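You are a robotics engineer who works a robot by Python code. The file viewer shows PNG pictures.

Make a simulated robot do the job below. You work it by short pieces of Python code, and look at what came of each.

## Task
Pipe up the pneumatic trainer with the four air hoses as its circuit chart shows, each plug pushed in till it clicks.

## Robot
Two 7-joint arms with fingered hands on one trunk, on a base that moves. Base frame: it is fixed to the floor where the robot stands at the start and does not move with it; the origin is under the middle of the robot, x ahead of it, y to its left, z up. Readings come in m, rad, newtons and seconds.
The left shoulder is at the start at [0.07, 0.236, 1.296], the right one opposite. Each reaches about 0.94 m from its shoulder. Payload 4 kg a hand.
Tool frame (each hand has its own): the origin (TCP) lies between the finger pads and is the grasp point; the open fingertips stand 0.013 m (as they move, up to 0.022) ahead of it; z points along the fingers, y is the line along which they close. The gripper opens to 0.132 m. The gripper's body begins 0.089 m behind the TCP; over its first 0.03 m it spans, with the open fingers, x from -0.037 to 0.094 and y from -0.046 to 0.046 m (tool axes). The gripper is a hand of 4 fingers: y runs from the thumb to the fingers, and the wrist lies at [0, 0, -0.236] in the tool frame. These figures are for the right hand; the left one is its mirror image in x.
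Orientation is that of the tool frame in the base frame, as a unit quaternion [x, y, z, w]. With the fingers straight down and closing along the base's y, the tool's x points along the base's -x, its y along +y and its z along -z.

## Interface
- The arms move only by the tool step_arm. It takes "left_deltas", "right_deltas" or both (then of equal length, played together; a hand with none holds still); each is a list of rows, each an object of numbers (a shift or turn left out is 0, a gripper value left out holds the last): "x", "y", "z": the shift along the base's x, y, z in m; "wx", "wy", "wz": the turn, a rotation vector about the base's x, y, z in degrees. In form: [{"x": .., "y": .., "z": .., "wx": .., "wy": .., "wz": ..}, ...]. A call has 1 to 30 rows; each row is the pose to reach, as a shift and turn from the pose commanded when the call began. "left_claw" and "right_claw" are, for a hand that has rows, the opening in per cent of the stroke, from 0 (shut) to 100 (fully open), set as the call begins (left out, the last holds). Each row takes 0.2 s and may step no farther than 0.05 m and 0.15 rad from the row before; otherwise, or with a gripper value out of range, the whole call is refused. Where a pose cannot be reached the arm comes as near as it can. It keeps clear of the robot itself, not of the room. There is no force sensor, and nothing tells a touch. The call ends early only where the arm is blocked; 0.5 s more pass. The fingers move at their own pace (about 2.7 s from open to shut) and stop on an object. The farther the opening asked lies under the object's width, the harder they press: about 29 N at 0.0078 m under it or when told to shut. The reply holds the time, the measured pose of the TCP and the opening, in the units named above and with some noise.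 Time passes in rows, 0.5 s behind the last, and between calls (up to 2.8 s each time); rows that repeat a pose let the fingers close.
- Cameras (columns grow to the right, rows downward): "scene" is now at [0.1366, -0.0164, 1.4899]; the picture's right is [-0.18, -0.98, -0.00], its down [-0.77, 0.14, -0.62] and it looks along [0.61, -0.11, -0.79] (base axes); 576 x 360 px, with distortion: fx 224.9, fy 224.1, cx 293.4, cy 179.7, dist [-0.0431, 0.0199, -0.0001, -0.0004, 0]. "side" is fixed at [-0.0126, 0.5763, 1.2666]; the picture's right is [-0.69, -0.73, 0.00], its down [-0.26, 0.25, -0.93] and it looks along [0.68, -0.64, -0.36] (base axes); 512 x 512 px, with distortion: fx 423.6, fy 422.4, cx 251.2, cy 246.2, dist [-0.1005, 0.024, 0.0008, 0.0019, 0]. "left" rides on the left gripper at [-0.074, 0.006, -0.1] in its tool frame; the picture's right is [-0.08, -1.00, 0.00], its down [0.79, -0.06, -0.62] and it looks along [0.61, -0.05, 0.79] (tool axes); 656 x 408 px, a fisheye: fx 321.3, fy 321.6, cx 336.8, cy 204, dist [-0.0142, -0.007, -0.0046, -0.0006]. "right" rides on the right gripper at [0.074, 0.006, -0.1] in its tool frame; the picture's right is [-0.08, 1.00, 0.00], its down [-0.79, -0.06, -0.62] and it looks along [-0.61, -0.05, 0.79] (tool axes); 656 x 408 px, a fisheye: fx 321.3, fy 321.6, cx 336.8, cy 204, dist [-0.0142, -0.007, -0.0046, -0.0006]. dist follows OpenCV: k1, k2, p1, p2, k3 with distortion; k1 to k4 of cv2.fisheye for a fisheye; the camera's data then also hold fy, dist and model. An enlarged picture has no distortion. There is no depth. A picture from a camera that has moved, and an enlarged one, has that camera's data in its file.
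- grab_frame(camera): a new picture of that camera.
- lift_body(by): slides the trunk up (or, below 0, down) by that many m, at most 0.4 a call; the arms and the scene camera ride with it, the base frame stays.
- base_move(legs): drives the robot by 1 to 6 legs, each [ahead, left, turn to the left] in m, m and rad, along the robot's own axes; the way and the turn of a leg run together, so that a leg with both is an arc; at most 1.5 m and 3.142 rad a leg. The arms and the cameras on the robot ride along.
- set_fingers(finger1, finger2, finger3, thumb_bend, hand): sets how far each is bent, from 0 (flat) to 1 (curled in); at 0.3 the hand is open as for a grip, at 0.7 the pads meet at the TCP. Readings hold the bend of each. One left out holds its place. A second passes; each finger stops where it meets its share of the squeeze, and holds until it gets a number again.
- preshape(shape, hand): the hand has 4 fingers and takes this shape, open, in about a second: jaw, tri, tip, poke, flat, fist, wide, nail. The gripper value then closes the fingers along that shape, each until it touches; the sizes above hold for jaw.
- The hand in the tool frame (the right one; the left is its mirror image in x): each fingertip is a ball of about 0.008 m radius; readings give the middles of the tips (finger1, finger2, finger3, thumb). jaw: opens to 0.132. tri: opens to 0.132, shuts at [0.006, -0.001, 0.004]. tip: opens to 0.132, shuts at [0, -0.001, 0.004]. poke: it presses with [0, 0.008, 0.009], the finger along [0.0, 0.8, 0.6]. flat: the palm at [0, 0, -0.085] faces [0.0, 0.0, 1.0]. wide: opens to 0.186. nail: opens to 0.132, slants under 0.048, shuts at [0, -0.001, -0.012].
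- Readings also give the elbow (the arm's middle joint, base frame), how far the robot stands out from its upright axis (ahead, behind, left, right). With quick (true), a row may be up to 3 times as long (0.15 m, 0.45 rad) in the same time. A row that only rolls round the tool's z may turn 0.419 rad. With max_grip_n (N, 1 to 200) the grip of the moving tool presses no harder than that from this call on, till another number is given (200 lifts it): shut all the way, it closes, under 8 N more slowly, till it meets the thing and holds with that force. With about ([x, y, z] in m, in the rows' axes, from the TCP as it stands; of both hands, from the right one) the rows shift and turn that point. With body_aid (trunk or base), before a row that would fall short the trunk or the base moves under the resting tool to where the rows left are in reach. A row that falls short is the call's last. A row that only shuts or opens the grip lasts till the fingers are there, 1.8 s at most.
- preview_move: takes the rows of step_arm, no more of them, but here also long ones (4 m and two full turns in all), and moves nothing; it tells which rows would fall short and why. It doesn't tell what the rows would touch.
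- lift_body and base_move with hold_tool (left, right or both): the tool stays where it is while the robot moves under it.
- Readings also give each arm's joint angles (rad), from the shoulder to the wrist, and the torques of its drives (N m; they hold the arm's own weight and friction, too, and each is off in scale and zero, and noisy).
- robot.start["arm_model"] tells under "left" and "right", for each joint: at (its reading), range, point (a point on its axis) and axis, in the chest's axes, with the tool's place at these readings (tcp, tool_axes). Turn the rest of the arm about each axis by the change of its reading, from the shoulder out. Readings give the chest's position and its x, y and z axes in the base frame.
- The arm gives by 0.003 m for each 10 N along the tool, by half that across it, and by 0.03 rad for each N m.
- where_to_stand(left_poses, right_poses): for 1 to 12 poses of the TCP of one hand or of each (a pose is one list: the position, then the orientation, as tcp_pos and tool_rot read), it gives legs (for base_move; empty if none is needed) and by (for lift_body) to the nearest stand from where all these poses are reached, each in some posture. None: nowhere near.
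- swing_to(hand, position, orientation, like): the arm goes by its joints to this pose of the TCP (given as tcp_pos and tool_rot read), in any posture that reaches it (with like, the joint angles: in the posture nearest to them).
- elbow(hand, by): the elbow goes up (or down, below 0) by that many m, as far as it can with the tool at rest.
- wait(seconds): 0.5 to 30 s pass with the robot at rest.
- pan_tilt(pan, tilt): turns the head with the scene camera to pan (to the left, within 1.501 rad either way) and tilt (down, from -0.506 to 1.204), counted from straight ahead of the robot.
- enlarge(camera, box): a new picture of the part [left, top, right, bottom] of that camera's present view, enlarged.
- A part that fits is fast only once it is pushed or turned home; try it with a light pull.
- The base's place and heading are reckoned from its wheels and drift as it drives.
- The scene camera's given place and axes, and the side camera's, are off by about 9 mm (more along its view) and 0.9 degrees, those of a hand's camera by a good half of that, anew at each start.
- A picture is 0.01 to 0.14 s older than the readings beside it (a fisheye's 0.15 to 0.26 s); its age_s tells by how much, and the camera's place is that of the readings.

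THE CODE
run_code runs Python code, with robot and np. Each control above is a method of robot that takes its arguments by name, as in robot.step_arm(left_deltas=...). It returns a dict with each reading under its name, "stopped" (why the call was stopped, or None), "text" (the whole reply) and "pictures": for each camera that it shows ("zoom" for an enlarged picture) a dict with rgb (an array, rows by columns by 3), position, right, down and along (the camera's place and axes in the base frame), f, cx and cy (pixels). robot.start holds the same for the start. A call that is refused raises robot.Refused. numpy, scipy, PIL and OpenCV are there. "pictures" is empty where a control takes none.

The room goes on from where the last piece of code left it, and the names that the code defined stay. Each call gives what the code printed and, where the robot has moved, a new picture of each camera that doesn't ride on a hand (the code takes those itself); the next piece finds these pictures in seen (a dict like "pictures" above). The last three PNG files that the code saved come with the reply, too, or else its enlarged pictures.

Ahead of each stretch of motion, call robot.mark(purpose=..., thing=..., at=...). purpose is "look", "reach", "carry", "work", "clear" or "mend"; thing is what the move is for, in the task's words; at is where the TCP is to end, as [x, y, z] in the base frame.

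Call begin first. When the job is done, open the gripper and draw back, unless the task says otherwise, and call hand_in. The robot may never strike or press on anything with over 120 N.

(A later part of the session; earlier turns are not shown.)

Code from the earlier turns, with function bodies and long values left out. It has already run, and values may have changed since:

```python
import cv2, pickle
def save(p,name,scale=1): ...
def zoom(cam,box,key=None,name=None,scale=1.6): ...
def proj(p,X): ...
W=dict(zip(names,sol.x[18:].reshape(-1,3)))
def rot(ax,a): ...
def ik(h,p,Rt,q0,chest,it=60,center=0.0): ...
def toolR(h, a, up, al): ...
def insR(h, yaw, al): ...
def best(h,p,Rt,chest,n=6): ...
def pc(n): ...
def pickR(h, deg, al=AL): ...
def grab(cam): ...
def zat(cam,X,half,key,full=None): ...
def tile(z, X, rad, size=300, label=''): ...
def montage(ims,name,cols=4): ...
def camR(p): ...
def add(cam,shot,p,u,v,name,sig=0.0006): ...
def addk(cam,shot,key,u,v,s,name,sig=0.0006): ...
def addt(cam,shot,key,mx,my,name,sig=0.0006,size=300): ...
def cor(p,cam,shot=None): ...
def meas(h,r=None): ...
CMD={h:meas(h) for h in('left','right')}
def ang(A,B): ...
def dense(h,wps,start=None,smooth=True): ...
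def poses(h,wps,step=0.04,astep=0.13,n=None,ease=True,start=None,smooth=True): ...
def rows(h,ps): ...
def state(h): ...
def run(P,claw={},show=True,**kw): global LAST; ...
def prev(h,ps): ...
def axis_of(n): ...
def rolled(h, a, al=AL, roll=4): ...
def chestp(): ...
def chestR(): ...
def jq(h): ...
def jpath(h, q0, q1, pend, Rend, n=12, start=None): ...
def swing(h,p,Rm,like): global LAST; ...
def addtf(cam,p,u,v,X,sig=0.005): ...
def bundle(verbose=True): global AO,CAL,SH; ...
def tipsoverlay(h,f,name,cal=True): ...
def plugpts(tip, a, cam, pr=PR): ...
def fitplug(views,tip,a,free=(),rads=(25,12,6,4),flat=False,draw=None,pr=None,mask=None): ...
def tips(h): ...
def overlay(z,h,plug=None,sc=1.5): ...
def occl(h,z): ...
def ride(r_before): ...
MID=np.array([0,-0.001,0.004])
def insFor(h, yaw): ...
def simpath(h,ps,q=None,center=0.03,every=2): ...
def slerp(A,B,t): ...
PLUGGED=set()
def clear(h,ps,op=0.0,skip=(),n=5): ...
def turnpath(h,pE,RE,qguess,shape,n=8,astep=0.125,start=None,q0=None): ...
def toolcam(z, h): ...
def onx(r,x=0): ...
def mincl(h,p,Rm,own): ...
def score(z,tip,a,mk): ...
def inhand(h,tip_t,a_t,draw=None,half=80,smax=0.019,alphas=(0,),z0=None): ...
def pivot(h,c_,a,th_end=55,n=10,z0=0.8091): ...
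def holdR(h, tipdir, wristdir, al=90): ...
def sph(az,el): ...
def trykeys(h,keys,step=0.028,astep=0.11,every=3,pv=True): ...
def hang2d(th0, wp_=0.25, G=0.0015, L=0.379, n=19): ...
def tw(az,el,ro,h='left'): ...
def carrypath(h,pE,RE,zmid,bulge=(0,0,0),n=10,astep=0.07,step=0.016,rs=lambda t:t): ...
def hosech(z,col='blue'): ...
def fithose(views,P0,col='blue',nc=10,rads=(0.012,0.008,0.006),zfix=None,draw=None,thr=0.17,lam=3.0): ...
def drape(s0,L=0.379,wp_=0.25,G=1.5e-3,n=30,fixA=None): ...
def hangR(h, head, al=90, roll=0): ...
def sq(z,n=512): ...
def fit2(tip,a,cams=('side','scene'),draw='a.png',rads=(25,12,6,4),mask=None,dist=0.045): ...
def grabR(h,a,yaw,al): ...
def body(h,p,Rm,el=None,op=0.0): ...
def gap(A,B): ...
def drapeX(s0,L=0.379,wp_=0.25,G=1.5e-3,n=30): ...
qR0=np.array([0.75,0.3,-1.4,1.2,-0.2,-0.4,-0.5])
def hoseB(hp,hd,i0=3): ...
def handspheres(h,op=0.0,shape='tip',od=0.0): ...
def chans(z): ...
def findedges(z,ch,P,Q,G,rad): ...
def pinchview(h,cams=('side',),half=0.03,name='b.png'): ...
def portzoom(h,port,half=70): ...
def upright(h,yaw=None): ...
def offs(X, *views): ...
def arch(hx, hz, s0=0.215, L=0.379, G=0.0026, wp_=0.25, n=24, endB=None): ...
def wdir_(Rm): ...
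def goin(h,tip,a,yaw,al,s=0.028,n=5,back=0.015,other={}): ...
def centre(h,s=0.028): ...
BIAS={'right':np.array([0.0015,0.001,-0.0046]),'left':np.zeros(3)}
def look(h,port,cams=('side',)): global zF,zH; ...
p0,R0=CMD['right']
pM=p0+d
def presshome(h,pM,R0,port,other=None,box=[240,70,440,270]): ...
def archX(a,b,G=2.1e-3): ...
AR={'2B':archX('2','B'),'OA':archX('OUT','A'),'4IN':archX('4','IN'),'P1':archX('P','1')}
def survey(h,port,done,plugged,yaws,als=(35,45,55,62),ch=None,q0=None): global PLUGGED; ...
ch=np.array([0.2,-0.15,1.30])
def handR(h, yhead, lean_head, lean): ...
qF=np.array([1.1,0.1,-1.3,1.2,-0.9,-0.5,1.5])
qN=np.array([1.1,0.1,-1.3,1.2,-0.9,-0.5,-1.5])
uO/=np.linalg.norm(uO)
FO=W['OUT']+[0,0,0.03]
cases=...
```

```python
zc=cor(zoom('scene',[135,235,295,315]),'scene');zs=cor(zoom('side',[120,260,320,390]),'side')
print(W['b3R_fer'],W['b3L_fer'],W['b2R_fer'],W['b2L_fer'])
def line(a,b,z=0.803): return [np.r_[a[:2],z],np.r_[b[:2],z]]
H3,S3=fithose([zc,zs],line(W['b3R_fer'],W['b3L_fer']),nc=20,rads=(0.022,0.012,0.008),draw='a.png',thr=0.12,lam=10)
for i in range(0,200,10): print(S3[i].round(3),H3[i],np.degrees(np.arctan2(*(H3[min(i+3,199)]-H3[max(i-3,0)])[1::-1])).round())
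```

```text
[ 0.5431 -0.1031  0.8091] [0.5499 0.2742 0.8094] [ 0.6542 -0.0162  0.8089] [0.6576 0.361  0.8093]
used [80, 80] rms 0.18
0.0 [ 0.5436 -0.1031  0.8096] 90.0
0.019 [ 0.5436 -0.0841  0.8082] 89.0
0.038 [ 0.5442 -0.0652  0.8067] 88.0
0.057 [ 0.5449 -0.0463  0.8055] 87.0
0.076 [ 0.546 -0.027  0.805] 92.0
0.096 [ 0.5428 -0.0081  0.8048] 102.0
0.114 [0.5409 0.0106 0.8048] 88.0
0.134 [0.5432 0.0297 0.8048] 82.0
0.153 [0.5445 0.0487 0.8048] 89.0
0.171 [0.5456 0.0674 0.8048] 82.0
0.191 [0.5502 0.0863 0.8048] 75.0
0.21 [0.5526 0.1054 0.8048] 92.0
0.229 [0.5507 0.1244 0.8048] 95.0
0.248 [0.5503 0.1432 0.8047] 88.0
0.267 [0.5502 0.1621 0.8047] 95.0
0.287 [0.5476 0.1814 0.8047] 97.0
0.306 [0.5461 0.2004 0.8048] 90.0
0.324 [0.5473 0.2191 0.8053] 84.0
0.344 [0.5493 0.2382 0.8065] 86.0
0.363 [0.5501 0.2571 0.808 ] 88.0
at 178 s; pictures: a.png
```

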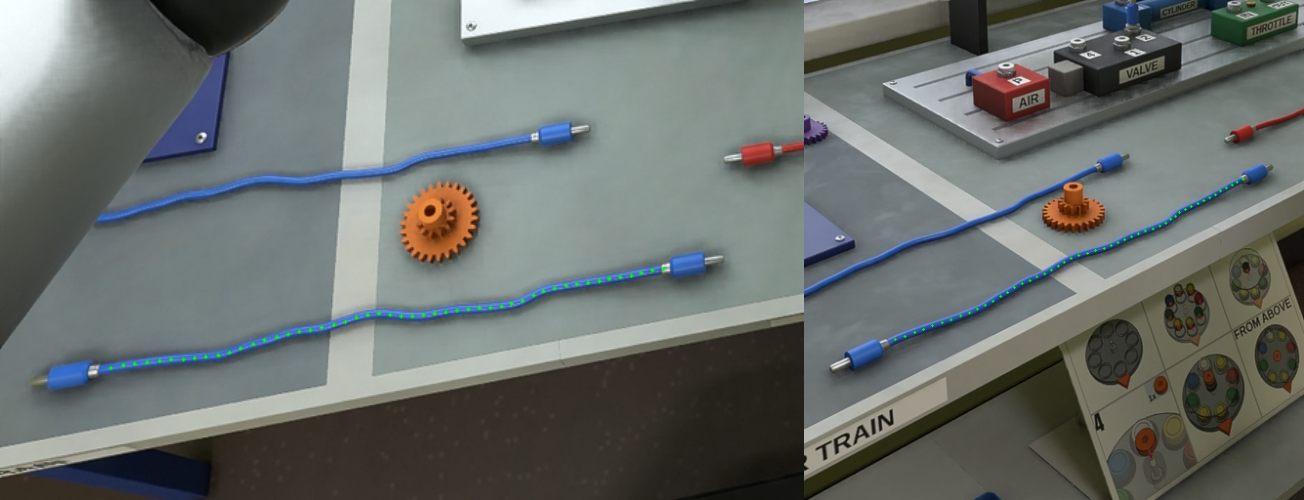

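```python
p0=pM-[0,0,0.0135]
RW=insR('right',-50,48);pW=W['OUT']+[0,0,0.06]+wdir_(RW)*0.075
pl,Rl=CMD['left'];pUp=pl-Rl[:,2]*0.075+[0,0,0.02]
psR=poses('right',[(p0+wdir_(R0)*0.04+[0,0,0.025],R0),(np.array([0.81,-0.52,0.935]),slerp(R0,RW,0.5)),(pW,RW)],start=(p0,R0),n=8)
psL=poses('left',[(pUp,Rl)],n=5)
clear('right',psR,op=0.008,skip=('portB',));print([round(gap(body('right',*a,op=0.008),AR['2B'])*1e3) for a in psR],[round(gap(body('left',*a,op=0.012),AR['2B'])*1e3) for a in psL])
robot.mark(purpose='clear',thing='first blue hose',at=[float(v) for v in pW])
run({'right':[(p0,R0)]*4+psR,'left':[(pl,Rl)]*5+psL},{'right':22,'left':30})
save(zoom('side',[195,140,335,270]),'a.png',1.6);save(zoom('scene',[235,135,365,230]),'b.png',1.6)
```

```text
right clear: [('cyl', 22, 'th', 0), ('portOUT', 23, 'f1', 1), ('thr', 26, 'f1', 1), ('rod', 27, 'th', 0), ('portIN', 33, 'f1', 0)]
[10, 26, 51, 76, 99, 118, 135, 142] [15, 22, 37, 55, 64]
right tcp [ 0.7498 -0.5054  0.9228] err mm [-0.7  0.1  0.6] rot err [0.04 0.21 0.07] w 0.031 
  q [0.557, 1.164, -1.155, 1.422, -0.377, 0.339, -0.756] elbow [0.3601, -0.6916, 1.3062] 
  tq [11.83, 13.22, 7.54, 3.5, 1.02, 0.49, -0.13] chest [0.2004, -0.1531, 1.4396]
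left tcp [ 0.8429 -0.3125  1.0824] err mm [-1.1 -0.9  0.1] rot err [-0.19  0.09 -0.15] w 0.0401 
  q [1.079, 0.117, -1.155, 1.267, -0.935, -0.52, -0.62] elbow [0.5762, 0.096, 1.2866] 
  tq [19.58, -2.73, 7.34, 5.23, 1.15, 0.05, -0.04] chest [0.2004, -0.1531, 1.4396]
at 182 s; pictures: scene, side, a.png, b.png
```

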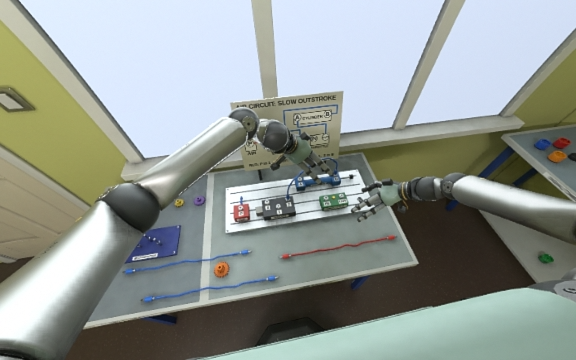

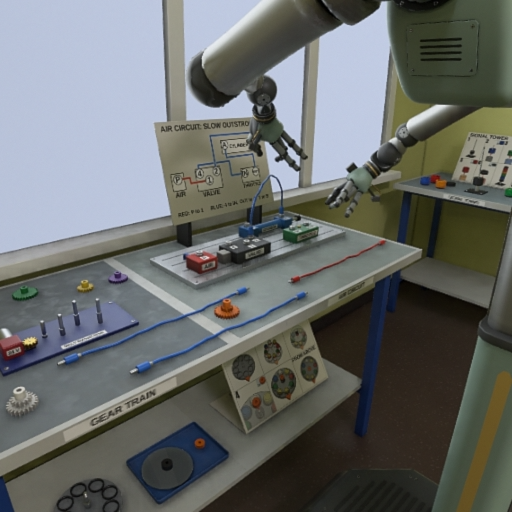

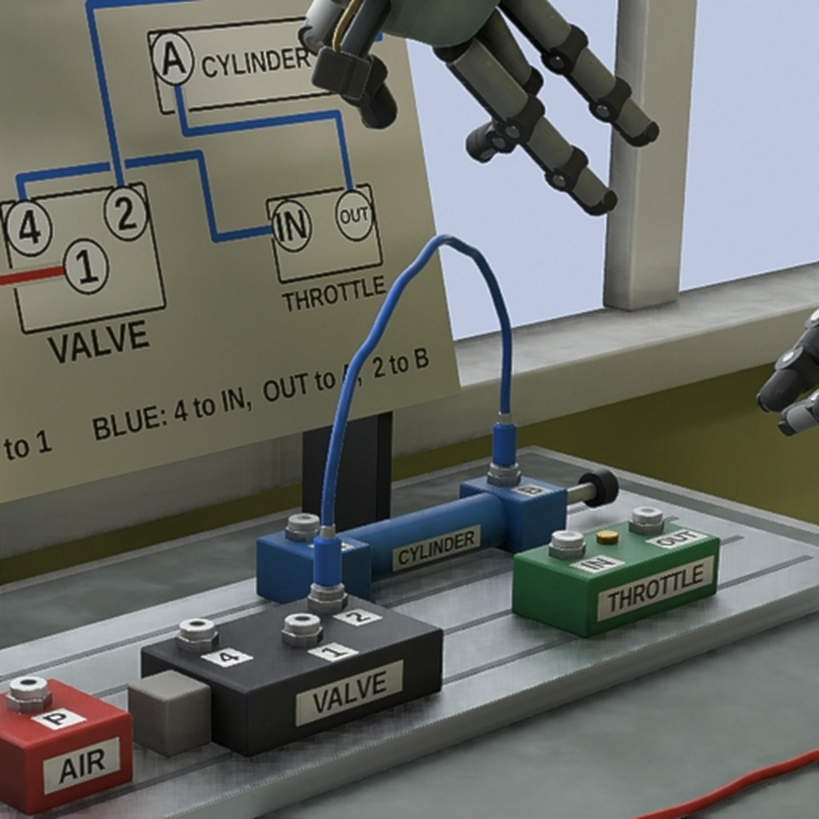

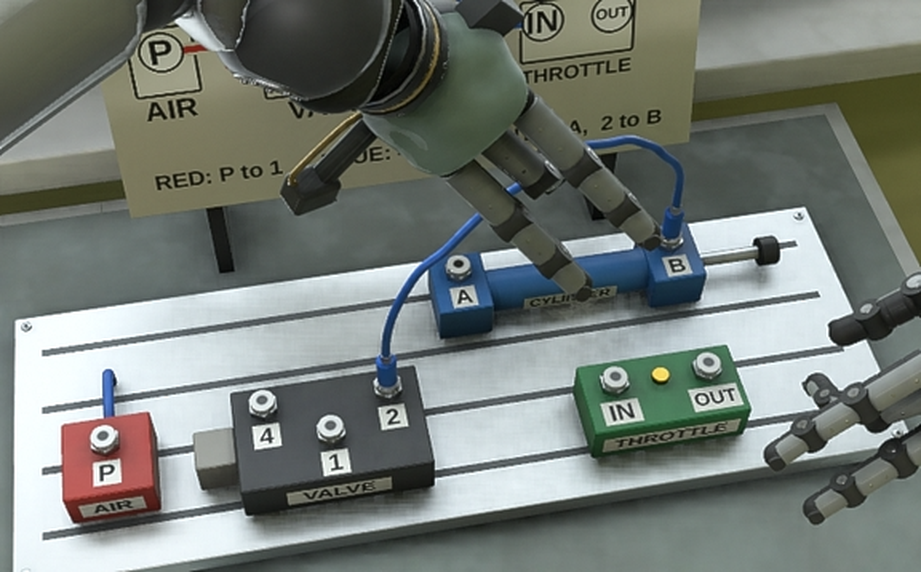

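```python
c3=np.array([np.interp(0.213,S3,H3[:,i]) for i in range(3)]);c3[2]=0.8095
RN=handR('left',3,183,1.2);pN=c3-RN@np.array([0,-0.002,-0.012]);print(pN,RN[2])
pPreN=pN+[0,0,0.035]
psT,qE=turnpath('left',pPreN,RN,np.array([0.3,0.5,-0.8,1.7,-0.9,-0.5,1.9]),lambda t:(3*t*t-2*t**3,3*t*t-2*t**3,t**2,0.0),n=10,astep=0.135)
print(len(psT),qE.round(2));q_=simpath('left',psT,every=4);clear('left',psT,op=0.02)
print([round(gap(body('left',*a,op=0.05),AR['2B'])*1e3) for a in psT[:10]]);prev('left',psT)
```

```text
[0.5547 0.1082 0.7975] [-0.      0.0209 -0.9998]
23 [ 0.47  0.89 -1.13  1.79 -1.16 -0.71  2.21]
0 [ 1.07  0.1  -1.14  1.24 -0.95 -0.53 -0.56] e 0.0 m 0.51 [0.58 0.09 1.29]
4 [ 1.01  0.14 -1.03  1.35 -1.16 -0.65  0.04] e 0.0 m 0.31 [0.57 0.11 1.27]
8 [ 0.96  0.36 -1.07  1.65 -1.34 -0.64  0.78] e 0.0 m 0.13 [0.55 0.18 1.26]
12 [ 0.96  0.68 -1.25  1.95 -1.3  -0.55  1.43] e 0.0 m 0.16 [0.51 0.28 1.28]
16 [ 0.88  0.93 -1.38  2.06 -1.18 -0.56  1.83] e 0.0 m 0.29 [0.45 0.34 1.3 ]
20 [ 0.73  0.97 -1.42  1.92 -1.07 -0.61  2.16] e 0.0 m 0.4 [0.42 0.35 1.28]
22 [ 0.67  0.92 -1.41  1.81 -1.06 -0.63  2.3 ] e 0.0 m 0.41 [0.42 0.34 1.26]
left clear: [('gear', 15, 'f1', 22), ('table', 18, 'th', 22), ('hub', 26, 'f1', 21), ('gplate', 83, 'f3', 22), ('board', 104, 'f1', 22)]
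[85, 83, 79, 78, 80, 87, 101, 107, 111, 117]
every row is in reach
left fingertips at the last pose, as now bent (base frame): [[0.656, 0.091, 0.846], [0.583, 0.11, 0.828], [0.656, 0.137, 0.847], [0.526, 0.107, 0.828]]
at 182 s; pictures: scene, side
```

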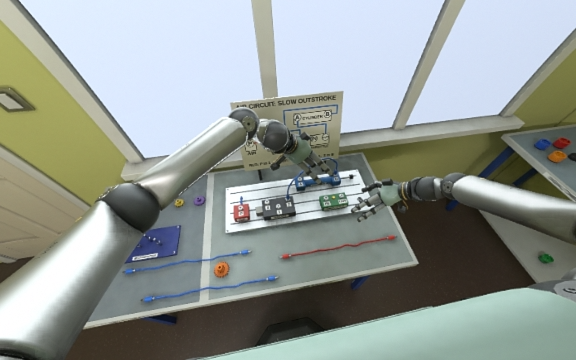

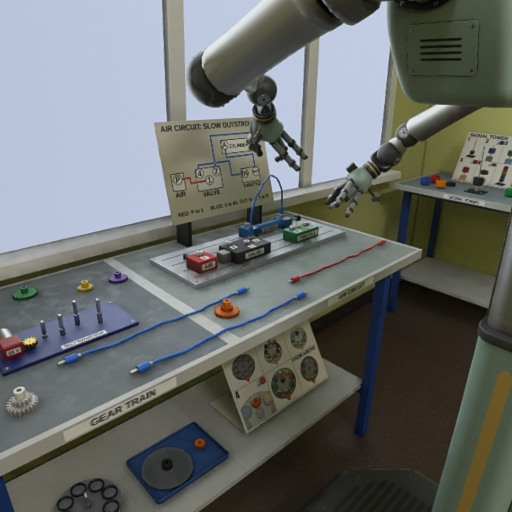

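```python
robot.mark(purpose='reach',thing='second blue hose, its middle',at=[float(v) for v in pN])
LAST=robot.preshape(shape='nail',hand='left')
run({'left':psT},{'left':13});tips('left')
zl=cor(zat('left',c3+[0,0,0.008],110,'lk'),'left')
im=overlay(zl,'left')
for u in proj(zl,H3[60:160]*[1,1,0]+[0,0,0.803]): cv2.circle(im,tuple(((u+.5)*1.5-.5).round().astype(int).tolist()),2,(0,255,0),-1)
save(im,'a.png')
Hh,Sh=fithose([zl],H3[95:135]*[1,1,0]+[0,0,0.803],nc=5,zfix=0.803,thr=0.12);print(Hh[::25])
```

```text
left tcp [0.5552 0.1078 0.8322] err mm [ 0.5 -0.4 -0.3] rot err [ 0.05 -0.18  0.08] w 0.0172 
  q [0.639, 0.908, -1.363, 1.803, -1.07, -0.654, 2.283] elbow [0.4141, 0.3427, 1.2548] 
  tq [11.33, 5.94, 6.06, 4.32, 0.09, 0.0, -0.04] chest [0.1985, -0.1488, 1.4413]
tool [[-0.0226, 0.103, -0.012], [0.0003, 0.0161, -0.011], [0.023, 0.0985, -0.0089], [0.0001, -0.0189, -0.0123]] [0.01, 0.71, 0.04, 0.54]
base [[0.6589, 0.0907, 0.8467], [0.571, 0.1089, 0.8436], [0.6521, 0.136, 0.8435], [0.536, 0.1069, 0.844]]
used [80] rms 0.07
[[0.5496 0.0762 0.803 ]
 [0.5525 0.0856 0.803 ]
 [0.5545 0.0951 0.803 ]
 [0.5549 0.1044 0.803 ]
 [0.5541 0.1137 0.803 ]
 [0.5529 0.1229 0.803 ]
 [0.5521 0.1321 0.803 ]
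 [0.5526 0.1416 0.803 ]]
at 189 s; pictures: scene, side, a.png
```

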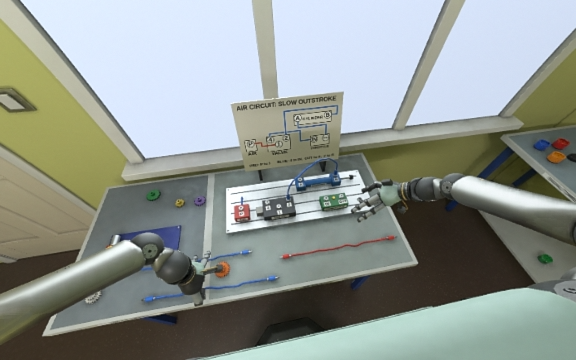

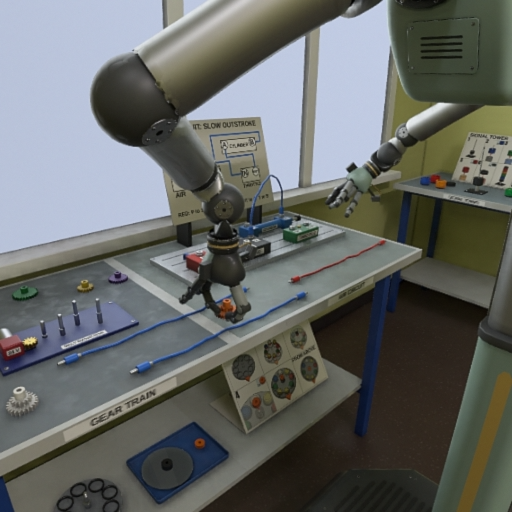

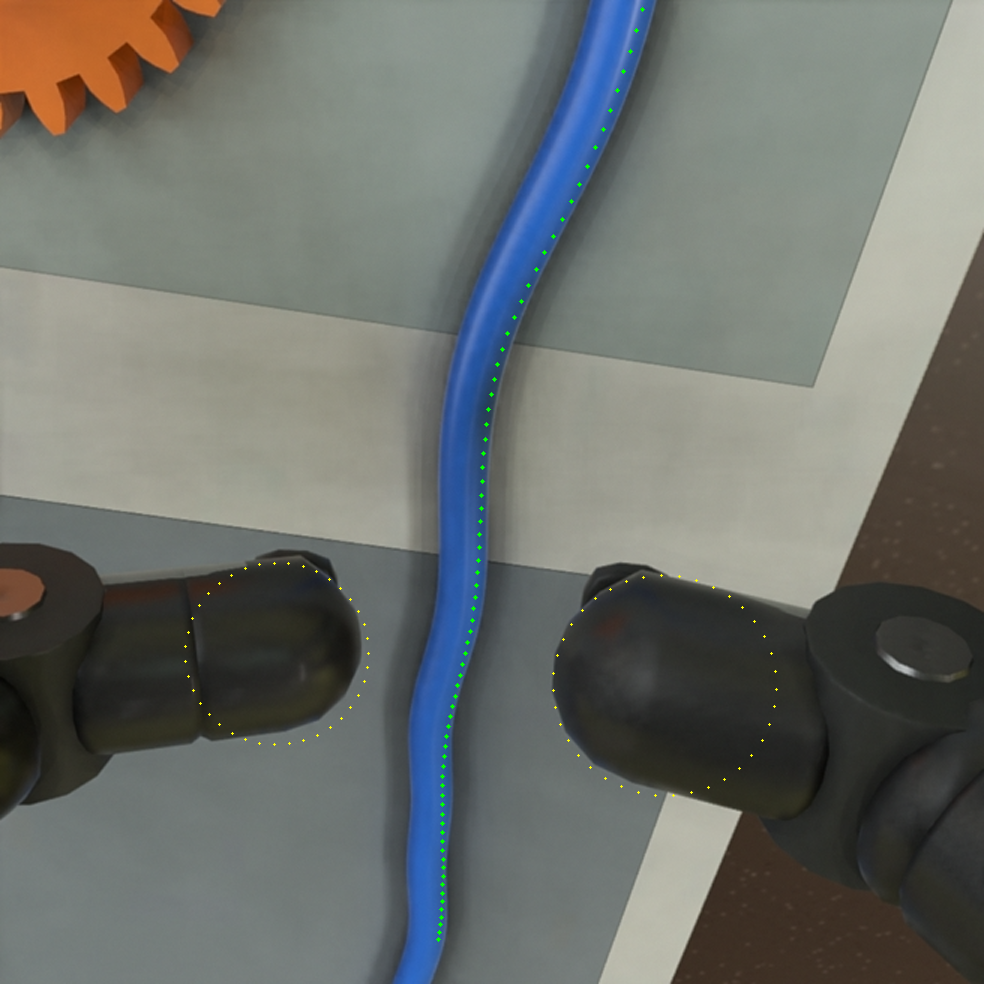

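```python
RN=handR('left',4.5,184.5,1.0);c3=np.array([0.5546,0.109,0.8068]);pN=c3-RN@np.array([0,-0.001,-0.012])
run({'left':poses('left',[(pN,RN)],n=4)});tips('left')
robot.mark(purpose='carry',thing='second blue hose',at=[0.867,-0.359,1.11])
run({'left':[(pN,RN)]},{'left':0},max_grip_n=5);tips('left')
z1=zoom('left',[270,120,400,250]);
run({'left':[(pN+[0,0,dz],RN) for dz in (0.005,0.012,0.02)]});tips('left')
z2=zoom('left',[270,120,400,250]);save(np.hstack([z1['rgb'],z2['rgb']]),'a.png',1.3)
zs=cor(zat('side',c3+[0,0,0.015],30,'sk'),'side');save(zs,'b.png',1.5)
```

```text
left tcp [0.5553 0.1069 0.7967] err mm [-0.5 -2.2  1.9] rot err [ 0.31 -0.61 -0.04] w 0.0175 
  q [0.593, 0.862, -1.379, 1.693, -0.96, -0.661, 2.201] elbow [0.4108, 0.3294, 1.2377] 
  tq [10.71, 6.12, 5.61, 2.32, 0.45, -0.31, 0.01] chest [0.198, -0.1507, 1.4422]
tool [[-0.0226, 0.103, -0.012], [0.0003, 0.0161, -0.011], [0.0231, 0.1029, -0.0119], [-0.0006, -0.018, -0.0134]] [0.01, 0.71, 0.0, 0.54]
base [[0.6594, 0.0923, 0.8115], [0.571, 0.1084, 0.8082], [0.6557, 0.1378, 0.8116], [0.537, 0.1048, 0.8096]]
left tcp [0.5561 0.1095 0.7977] err mm [0.3 0.4 2.9] rot err [ 0.31 -0.77  0.12] w 0.0061 
  q [0.593, 0.864, -1.379, 1.695, -0.956, -0.663, 2.201] elbow [0.4111, 0.3302, 1.239] 
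  tq [9.5, 6.58, 4.88, 3.22, 0.33, -0.17, -0.07] chest [0.1985, -0.1506, 1.4421]
tool [[-0.0235, 0.1027, -0.0132], [-0.0001, 0.0088, -0.0109], [0.0225, 0.1016, -0.0115], [-0.0004, -0.0121, -0.0129]] [0.01, 0.74, 0.01, 0.58]
base [[0.6599, 0.0942, 0.814], [0.5645, 0.11, 0.8089], [0.6552, 0.14, 0.8125], [0.5437, 0.108, 0.8102]]
left tcp [0.5559 0.11   0.8146] err mm [ 0.1  0.9 -0.2] rot err [ 0.2   0.12 -0.04] w 0.0 
  q [0.609, 0.887, -1.356, 1.745, -1.03, -0.653, 2.253] elbow [0.4112, 0.3354, 1.2462] 
  tq [11.2, 6.08, 6.07, 4.65, -0.11, -0.01, 0.0] chest [0.1979, -0.1507, 1.4413]
tool [[-0.0229, 0.0906, -0.0032], [0.0004, 0.0068, -0.0102], [0.0224, 0.0888, -0.0022], [0.0002, -0.0113, -0.0113]] [0.12, 0.75, 0.15, 0.88]
base [[0.6479, 0.0942, 0.8191], [0.5625, 0.1109, 0.8249], [0.6426, 0.1392, 0.8183], [0.5444, 0.1093, 0.8257]]
at 192 s; pictures: scene, side, a.png, b.png
```

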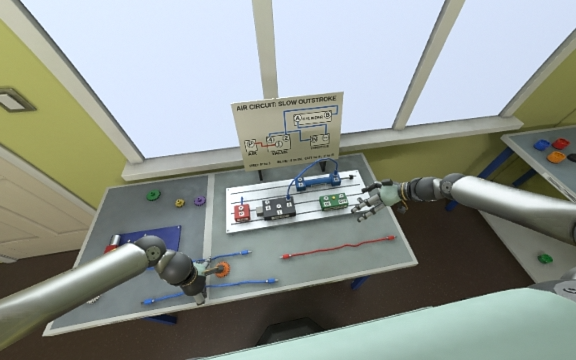

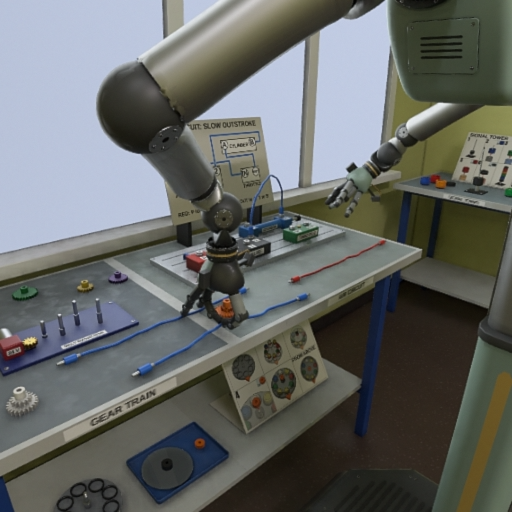

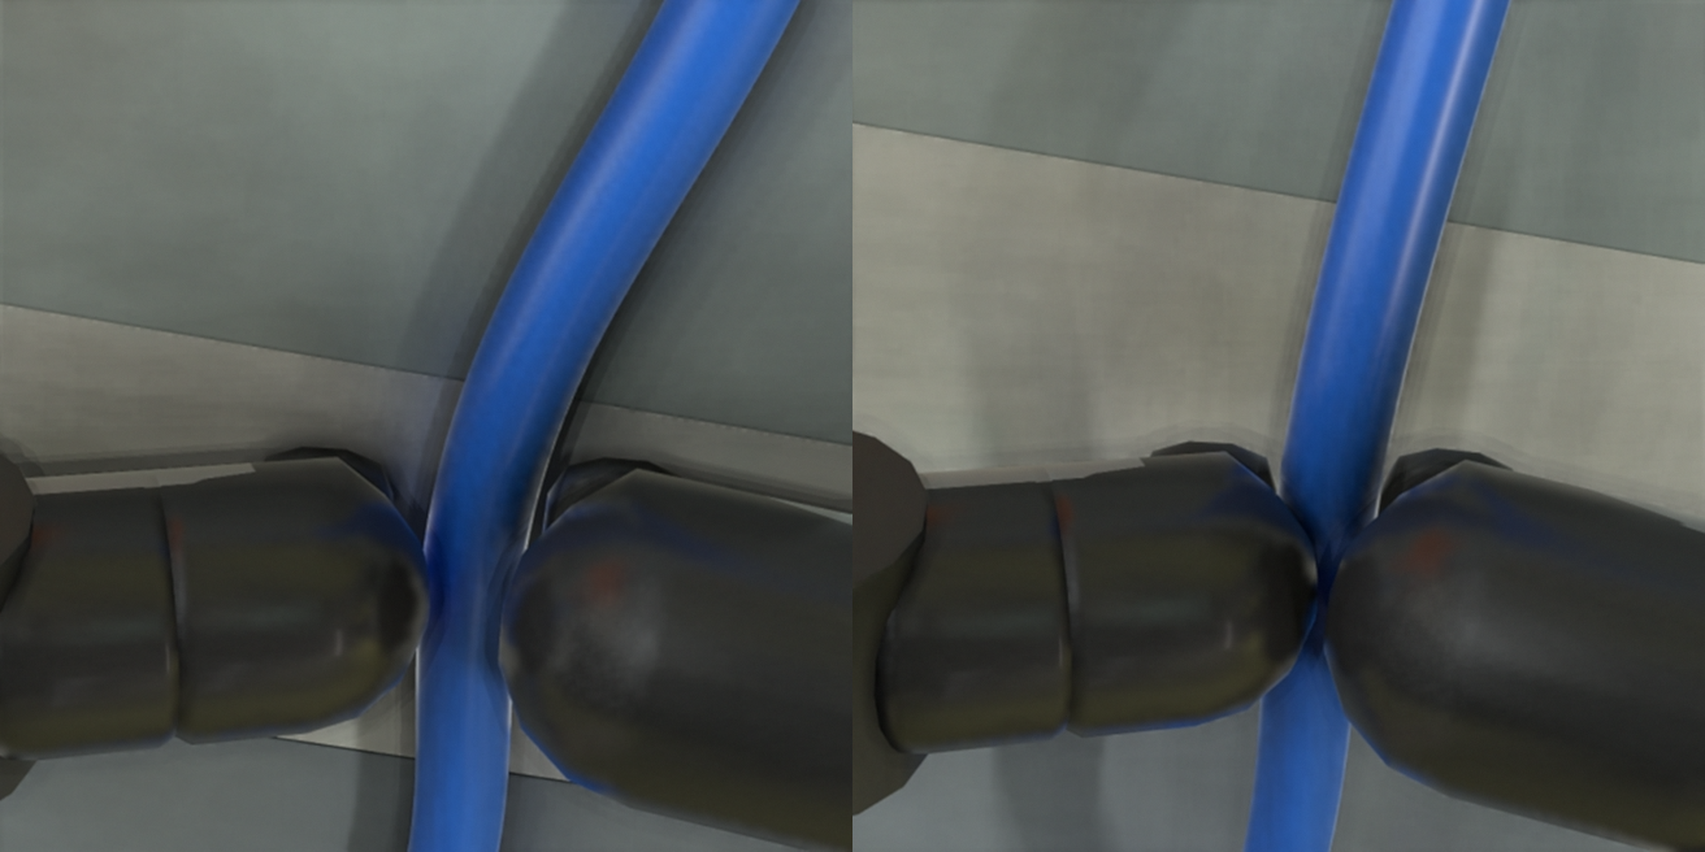

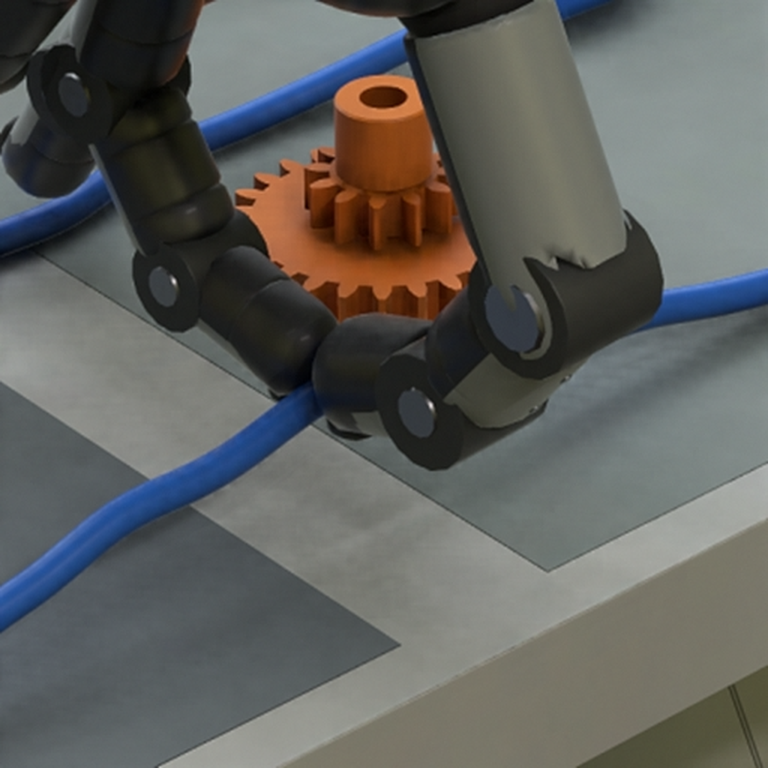

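```python
run({'left':[(pN+[0,0,dz],RN) for dz in np.linspace(0.027,0.10,10)]});tips('left')
z2=zoom('left',[270,120,400,250]);save(z2,'a.png',1.3)
p_=meas('left')[0];zs=cor(zat('side',p_+[0,0,0.0],22,'sk'),'side');save(zs,'b.png',1.5)
```

```text
left tcp [0.5554 0.1083 0.895 ] err mm [-0.4 -0.8  0.2] rot err [ 0.2   0.12 -0.04] w 0.0 
  q [0.717, 0.96, -1.307, 1.972, -1.285, -0.616, 2.503] elbow [0.4207, 0.3536, 1.2772] 
  tq [11.49, 5.39, 6.67, 4.47, -0.06, 0.0, 0.06] chest [0.199, -0.1493, 1.4392]
tool [[-0.0228, 0.0824, 0.0012], [0.0004, 0.0068, -0.0102], [0.023, 0.0823, 0.0025], [0.0002, -0.0113, -0.0113]] [0.22, 0.75, 0.22, 0.88]
base [[0.6393, 0.092, 0.895], [0.562, 0.1092, 0.9053], [0.6357, 0.1376, 0.8939], [0.5439, 0.1076, 0.9061]]
at 196 s; pictures: scene, side, a.png, b.png
```

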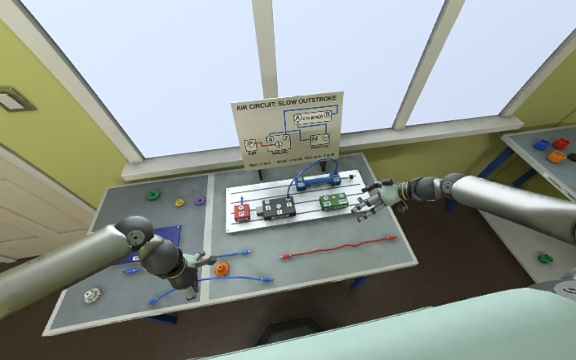

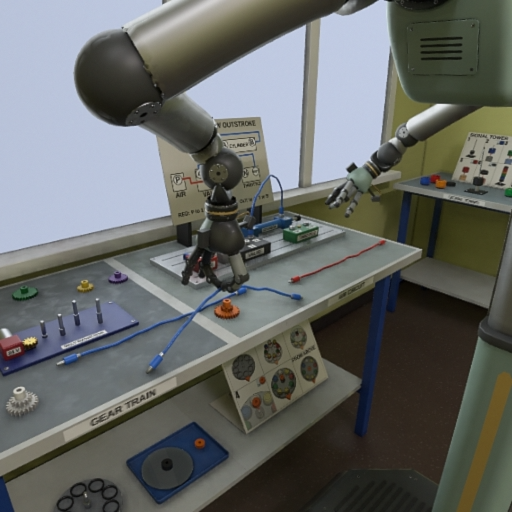

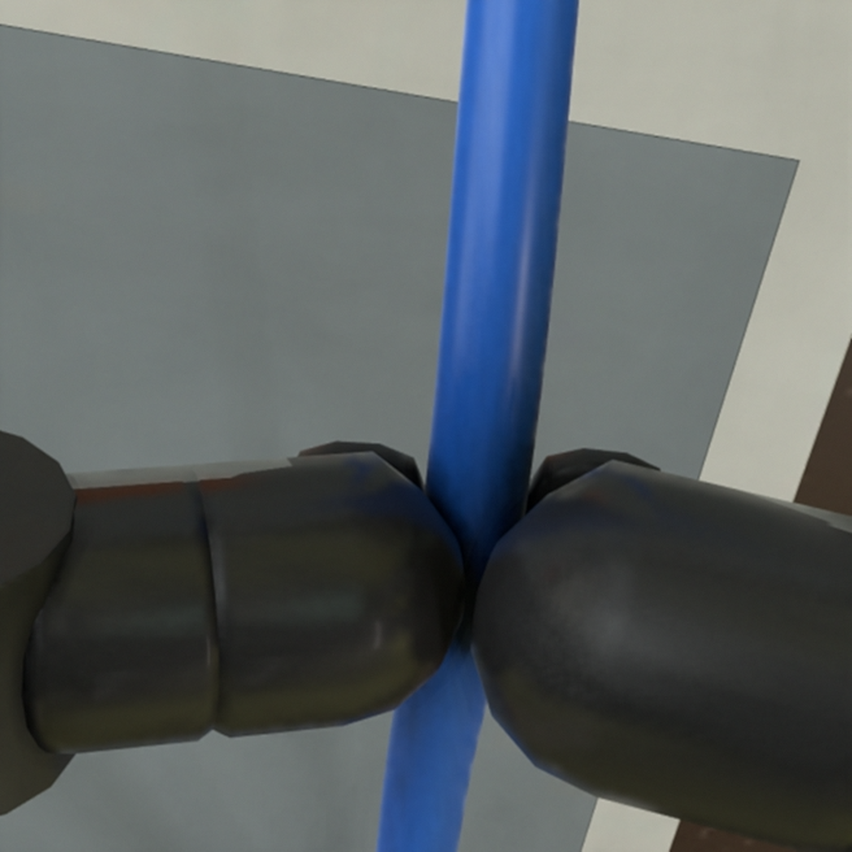

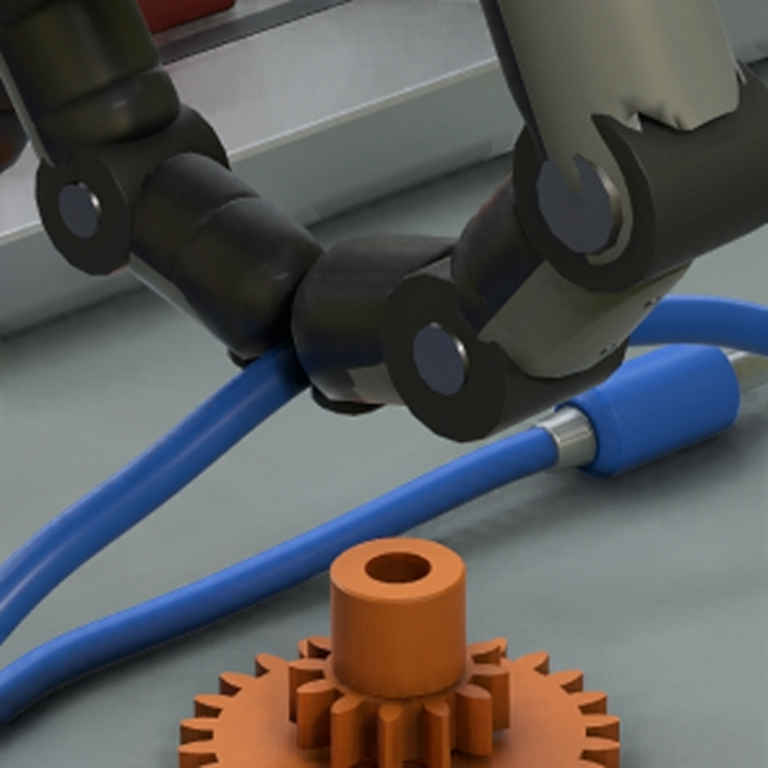

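```python
HP=np.array([0,-0.002,-0.005])
def hold(h,hp,Rm): return (np.array(hp,float)-Rm@HP,Rm)
hpO=FO+uO*0.112+[0,0,0.216]
RO=handR('left',-38,142,38)
wps=[hold('left',[0.575,0.10,0.99],handR('left',0,180,10)),hold('left',[0.63,0.06,1.085],handR('left',-10,170,22)),hold('left',[0.80,-0.15,1.125],handR('left',-32,148,34)),hold('left',hpO,RO)]
psC=poses('left',wps,step=0.022,astep=0.06);print(len(psC),hpO);q_=simpath('left',psC,every=4);prev('left',psC)
dx,dz=drapeX(0.213,G=2.1e-3)
def hoseAt(p,Rm,sgn=1):
    a=Rm[:,0]*sgn*[1,1,0];a/=np.linalg.norm(a);hp=p+Rm@HP
    x=np.r_[dx[0]-np.array([0.012,0.008,0.004]),dx];z=np.r_[dz[0]-np.array([0.044,0.03,0.015]),dz]
    return np.c_[hp+np.outer(x,a)+np.outer(z,[0,0,1]),np.full(len(x),0.006)]
BR=body('right',*CMD['right'],op=0.008)
for i in range(8,len(psC),2):
    Hs=hoseAt(*psC[i]);print(i,Hs[0,:3].round(3),Hs[-1,:3].round(3),round(gap(Hs,AR['2B'])*1e3),round(gap(Hs,BR)*1e3))
```

```text
34 [ 0.867  -0.3592  1.1082]
0 [ 0.75  0.97 -1.33  2.01 -1.3  -0.61  2.53] e 0.0 m 0.17 [0.42 0.36 1.28]
4 [ 0.99  1.03 -1.43  2.24 -1.38 -0.61  2.69] e 0.0 m 0.09 [0.44 0.37 1.33]
8 [ 1.3   1.01 -1.55  2.36 -1.39 -0.55  2.74] e 0.0 m 0.08 [0.47 0.37 1.38]
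12 [ 1.46  0.89 -1.64  2.28 -1.28 -0.53  2.62] e 0.0 m 0.18 [0.51 0.34 1.41]
16 [ 1.5   0.73 -1.64  2.1  -1.18 -0.5   2.47] e 0.0 m 0.28 [0.54 0.3  1.42]
20 [ 1.49  0.56 -1.62  1.89 -1.09 -0.49  2.29] e 0.0 m 0.37 [0.57 0.25 1.41]
24 [ 1.44  0.37 -1.57  1.67 -1.02 -0.49  2.12] e 0.0 m 0.44 [0.6  0.19 1.4 ]
28 [ 1.4   0.16 -1.53  1.39 -0.97 -0.49  1.99] e 0.0 m 0.5 [0.61 0.11 1.38]
32 [ 1.36 -0.09 -1.5   1.06 -0.88 -0.47  1.81] e 0.0 m 0.32 [0.6  0.03 1.37]
33 [ 1.35 -0.11 -1.49  1.01 -0.87 -0.47  1.78] e 0.0 m 0.29 [0.6  0.02 1.37]
every row is in reach
left fingertips at the last pose, as now bent (base frame): [[0.908, -0.421, 1.154], [0.87, -0.362, 1.118], [0.937, -0.384, 1.154], [0.858, -0.352, 1.108]]
8 [ 0.598 -0.037  0.851] [0.628 0.2   0.916] 291 409
10 [ 0.617 -0.058  0.873] [0.664 0.175 0.938] 261 380
12 [ 0.64  -0.085  0.884] [0.702 0.145 0.949] 226 348
14 [ 0.663 -0.114  0.893] [0.738 0.112 0.958] 191 316
16 [ 0.685 -0.144  0.899] [0.773 0.077 0.964] 156 284
18 [ 0.705 -0.175  0.904] [0.806 0.041 0.969] 123 252
20 [ 0.724 -0.207  0.907] [0.836 0.002 0.972] 95 220
22 [ 0.739 -0.241  0.908] [ 0.864 -0.039  0.973] 75 189
24 [ 0.755 -0.279  0.908] [ 0.885 -0.08   0.973] 64 157
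26 [ 0.769 -0.318  0.906] [ 0.903 -0.121  0.971] 59 128
28 [ 0.78  -0.358  0.903] [ 0.919 -0.164  0.968] 57 105
30 [ 0.79  -0.398  0.899] [ 0.932 -0.207  0.964] 60 91
32 [ 0.797 -0.438  0.893] [ 0.943 -0.25   0.958] 68 68
at 196 s; pictures: scene, side
```

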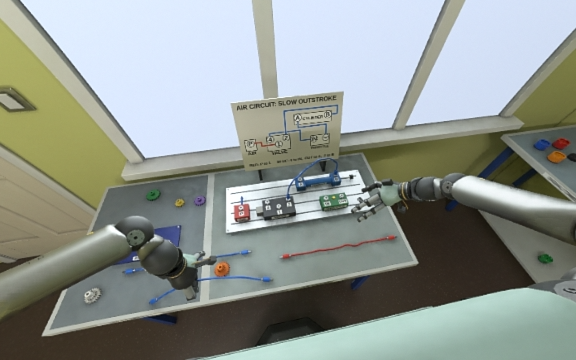

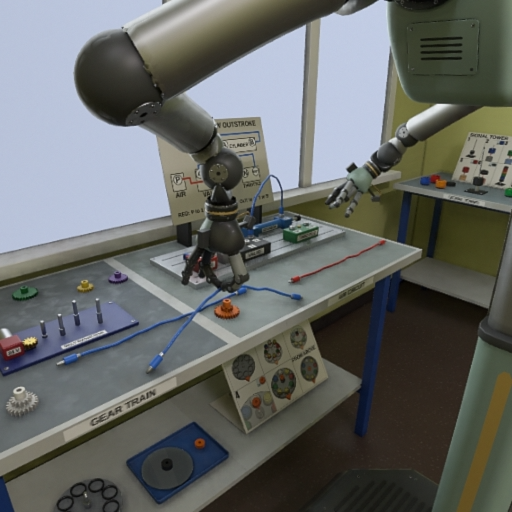

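```python
wps=[hold('left',[0.56,0.08,0.99],handR('left',0,180,13)),hold('left',[0.595,0.02,1.085],handR('left',-8,172,25))]
psC=poses('left',wps,step=0.018,astep=0.06);print(len(psC));q_=simpath('left',psC,every=4)
t_=robot.preview_move(left_deltas=rows('left',psC))['text'];print(t_[:200])
if t_.startswith('every'):
    run({'left':psC});tips('left')
    z2=zoom('left',[270,120,400,250]);save(z2,'a.png',1.0)
```

```text
13
0 [ 0.74  0.97 -1.33  2.01 -1.29 -0.62  2.53] e 0.0 m 0.17 [0.42 0.36 1.28]
4 [ 0.93  1.   -1.44  2.26 -1.37 -0.7   2.74] e 0.0 m 0.09 [0.44 0.36 1.31]
8 [ 1.25  0.92 -1.66  2.43 -1.43 -0.71  2.97] e 0.0001 m 0.03 [0.49 0.34 1.36]
12 [ 1.49  0.78 -1.79  2.49 -1.44 -0.68  3.  ] e 0.0367 m 0.0 [0.53 0.31 1.41]
left hand would fall short: row 12, 13 (row 12: joint 5, 7 at its end (1 is at the shoulder); short by 0.019 m and 0.035 rad; another posture of the arm reaches the last pose; with body_aid the robot
at 196 s; pictures: scene, side
```

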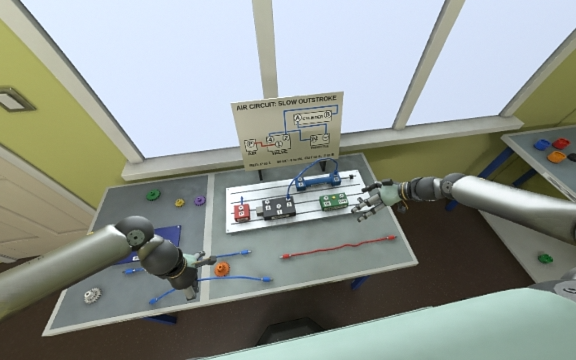

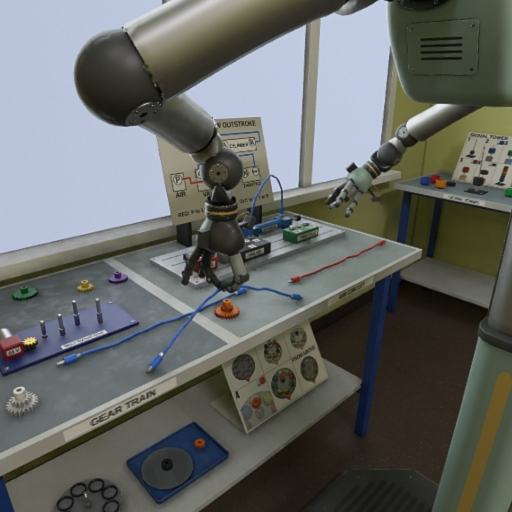

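```python
wps=[hold('left',[0.575,0.07,0.99],handR('left',-10,170,8)),hold('left',[0.645,0.005,1.09],handR('left',-22,158,19))]
psC=poses('left',wps,step=0.018,astep=0.06);print(len(psC));q_=simpath('left',psC,every=4)
t_=robot.preview_move(left_deltas=rows('left',psC))['text'];print(t_[:200])
if t_.startswith('every'):
    run({'left':psC});tips('left')
    z2=zoom('left',[270,120,400,250]);save(z2,'a.png',1.0)
```

```text
15
0 [ 0.75  0.96 -1.33  1.99 -1.3  -0.61  2.52] e 0.0 m 0.17 [0.42 0.35 1.28]
4 [ 0.98  0.96 -1.46  2.17 -1.37 -0.58  2.58] e 0.0 m 0.1 [0.46 0.35 1.32]
8 [ 1.25  0.91 -1.61  2.27 -1.36 -0.52  2.63] e 0.0 m 0.1 [0.49 0.34 1.36]
12 [ 1.46  0.85 -1.69  2.28 -1.31 -0.45  2.61] e 0.0 m 0.16 [0.52 0.33 1.41]
14 [ 1.52  0.82 -1.72  2.27 -1.28 -0.43  2.58] e 0.0 m 0.19 [0.52 0.32 1.42]
every row is in reach
left fingertips at the last pose, as now bent (base frame): [[0.712, -0.047, 1.111], [0.651, 0.003, 1.098], [0.729, -0.004, 1.111], [0.635, 0.009, 1.094]]
left tcp [0.6483 0.0032 1.0854] err mm [ 0.  -0.5 -0.5] rot err [ 0.23  0.04 -0.04] w 0.0 
  q [1.531, 0.826, -1.717, 2.286, -1.285, -0.426, 2.595] elbow [0.521, 0.315, 1.4258] 
  tq [15.26, -0.34, 8.0, 0.77, 0.27, -0.29, 0.05] chest [0.1982, -0.1513, 1.438]
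tool [[-0.0228, 0.0824, 0.0012], [0.0004, 0.0068, -0.0102], [0.023, 0.0823, 0.0025], [0.0002, -0.0113, -0.0113]] [0.22, 0.75, 0.22, 0.88]
base [[0.7123, -0.0474, 1.1108], [0.6513, 0.0024, 1.0973], [0.7298, -0.0051, 1.1097], [0.6351, 0.0087, 1.0924]]
at 200 s; pictures: scene, side, a.png
```

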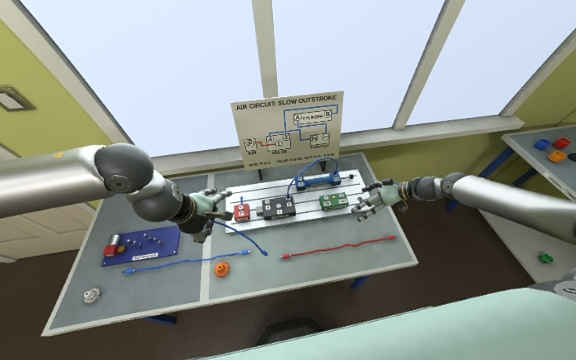

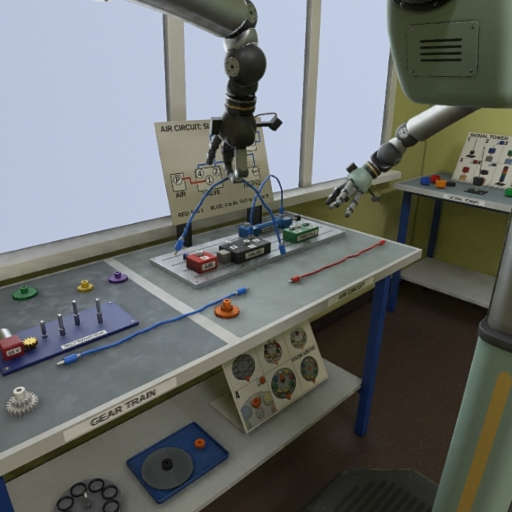

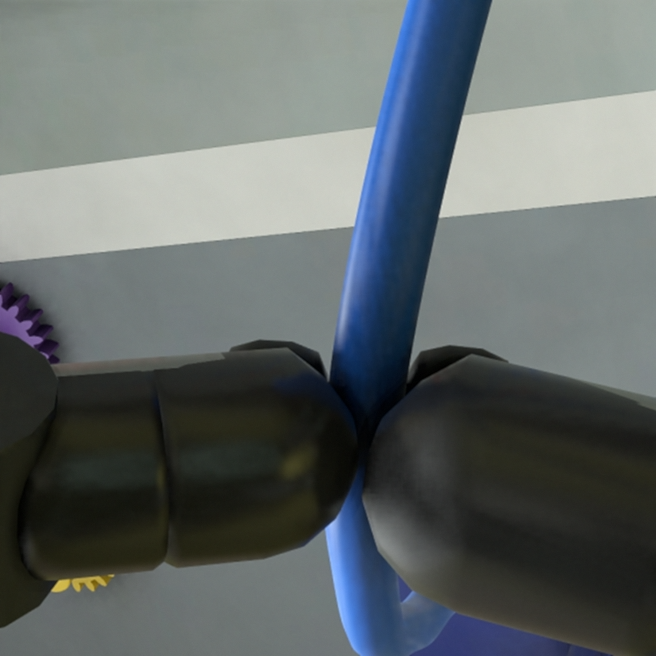

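```python
zs0=cor(zoom('side',[160,150,310,275]),'side');zc0=cor(zoom('scene',[165,170,295,275]),'scene')
save(zs0,'a.png',1.6);save(zc0,'b.png',1.6);save(grab('left'),'c.png',1.5)
```

```text
at 205 s; pictures: a.png, b.png, c.png
```

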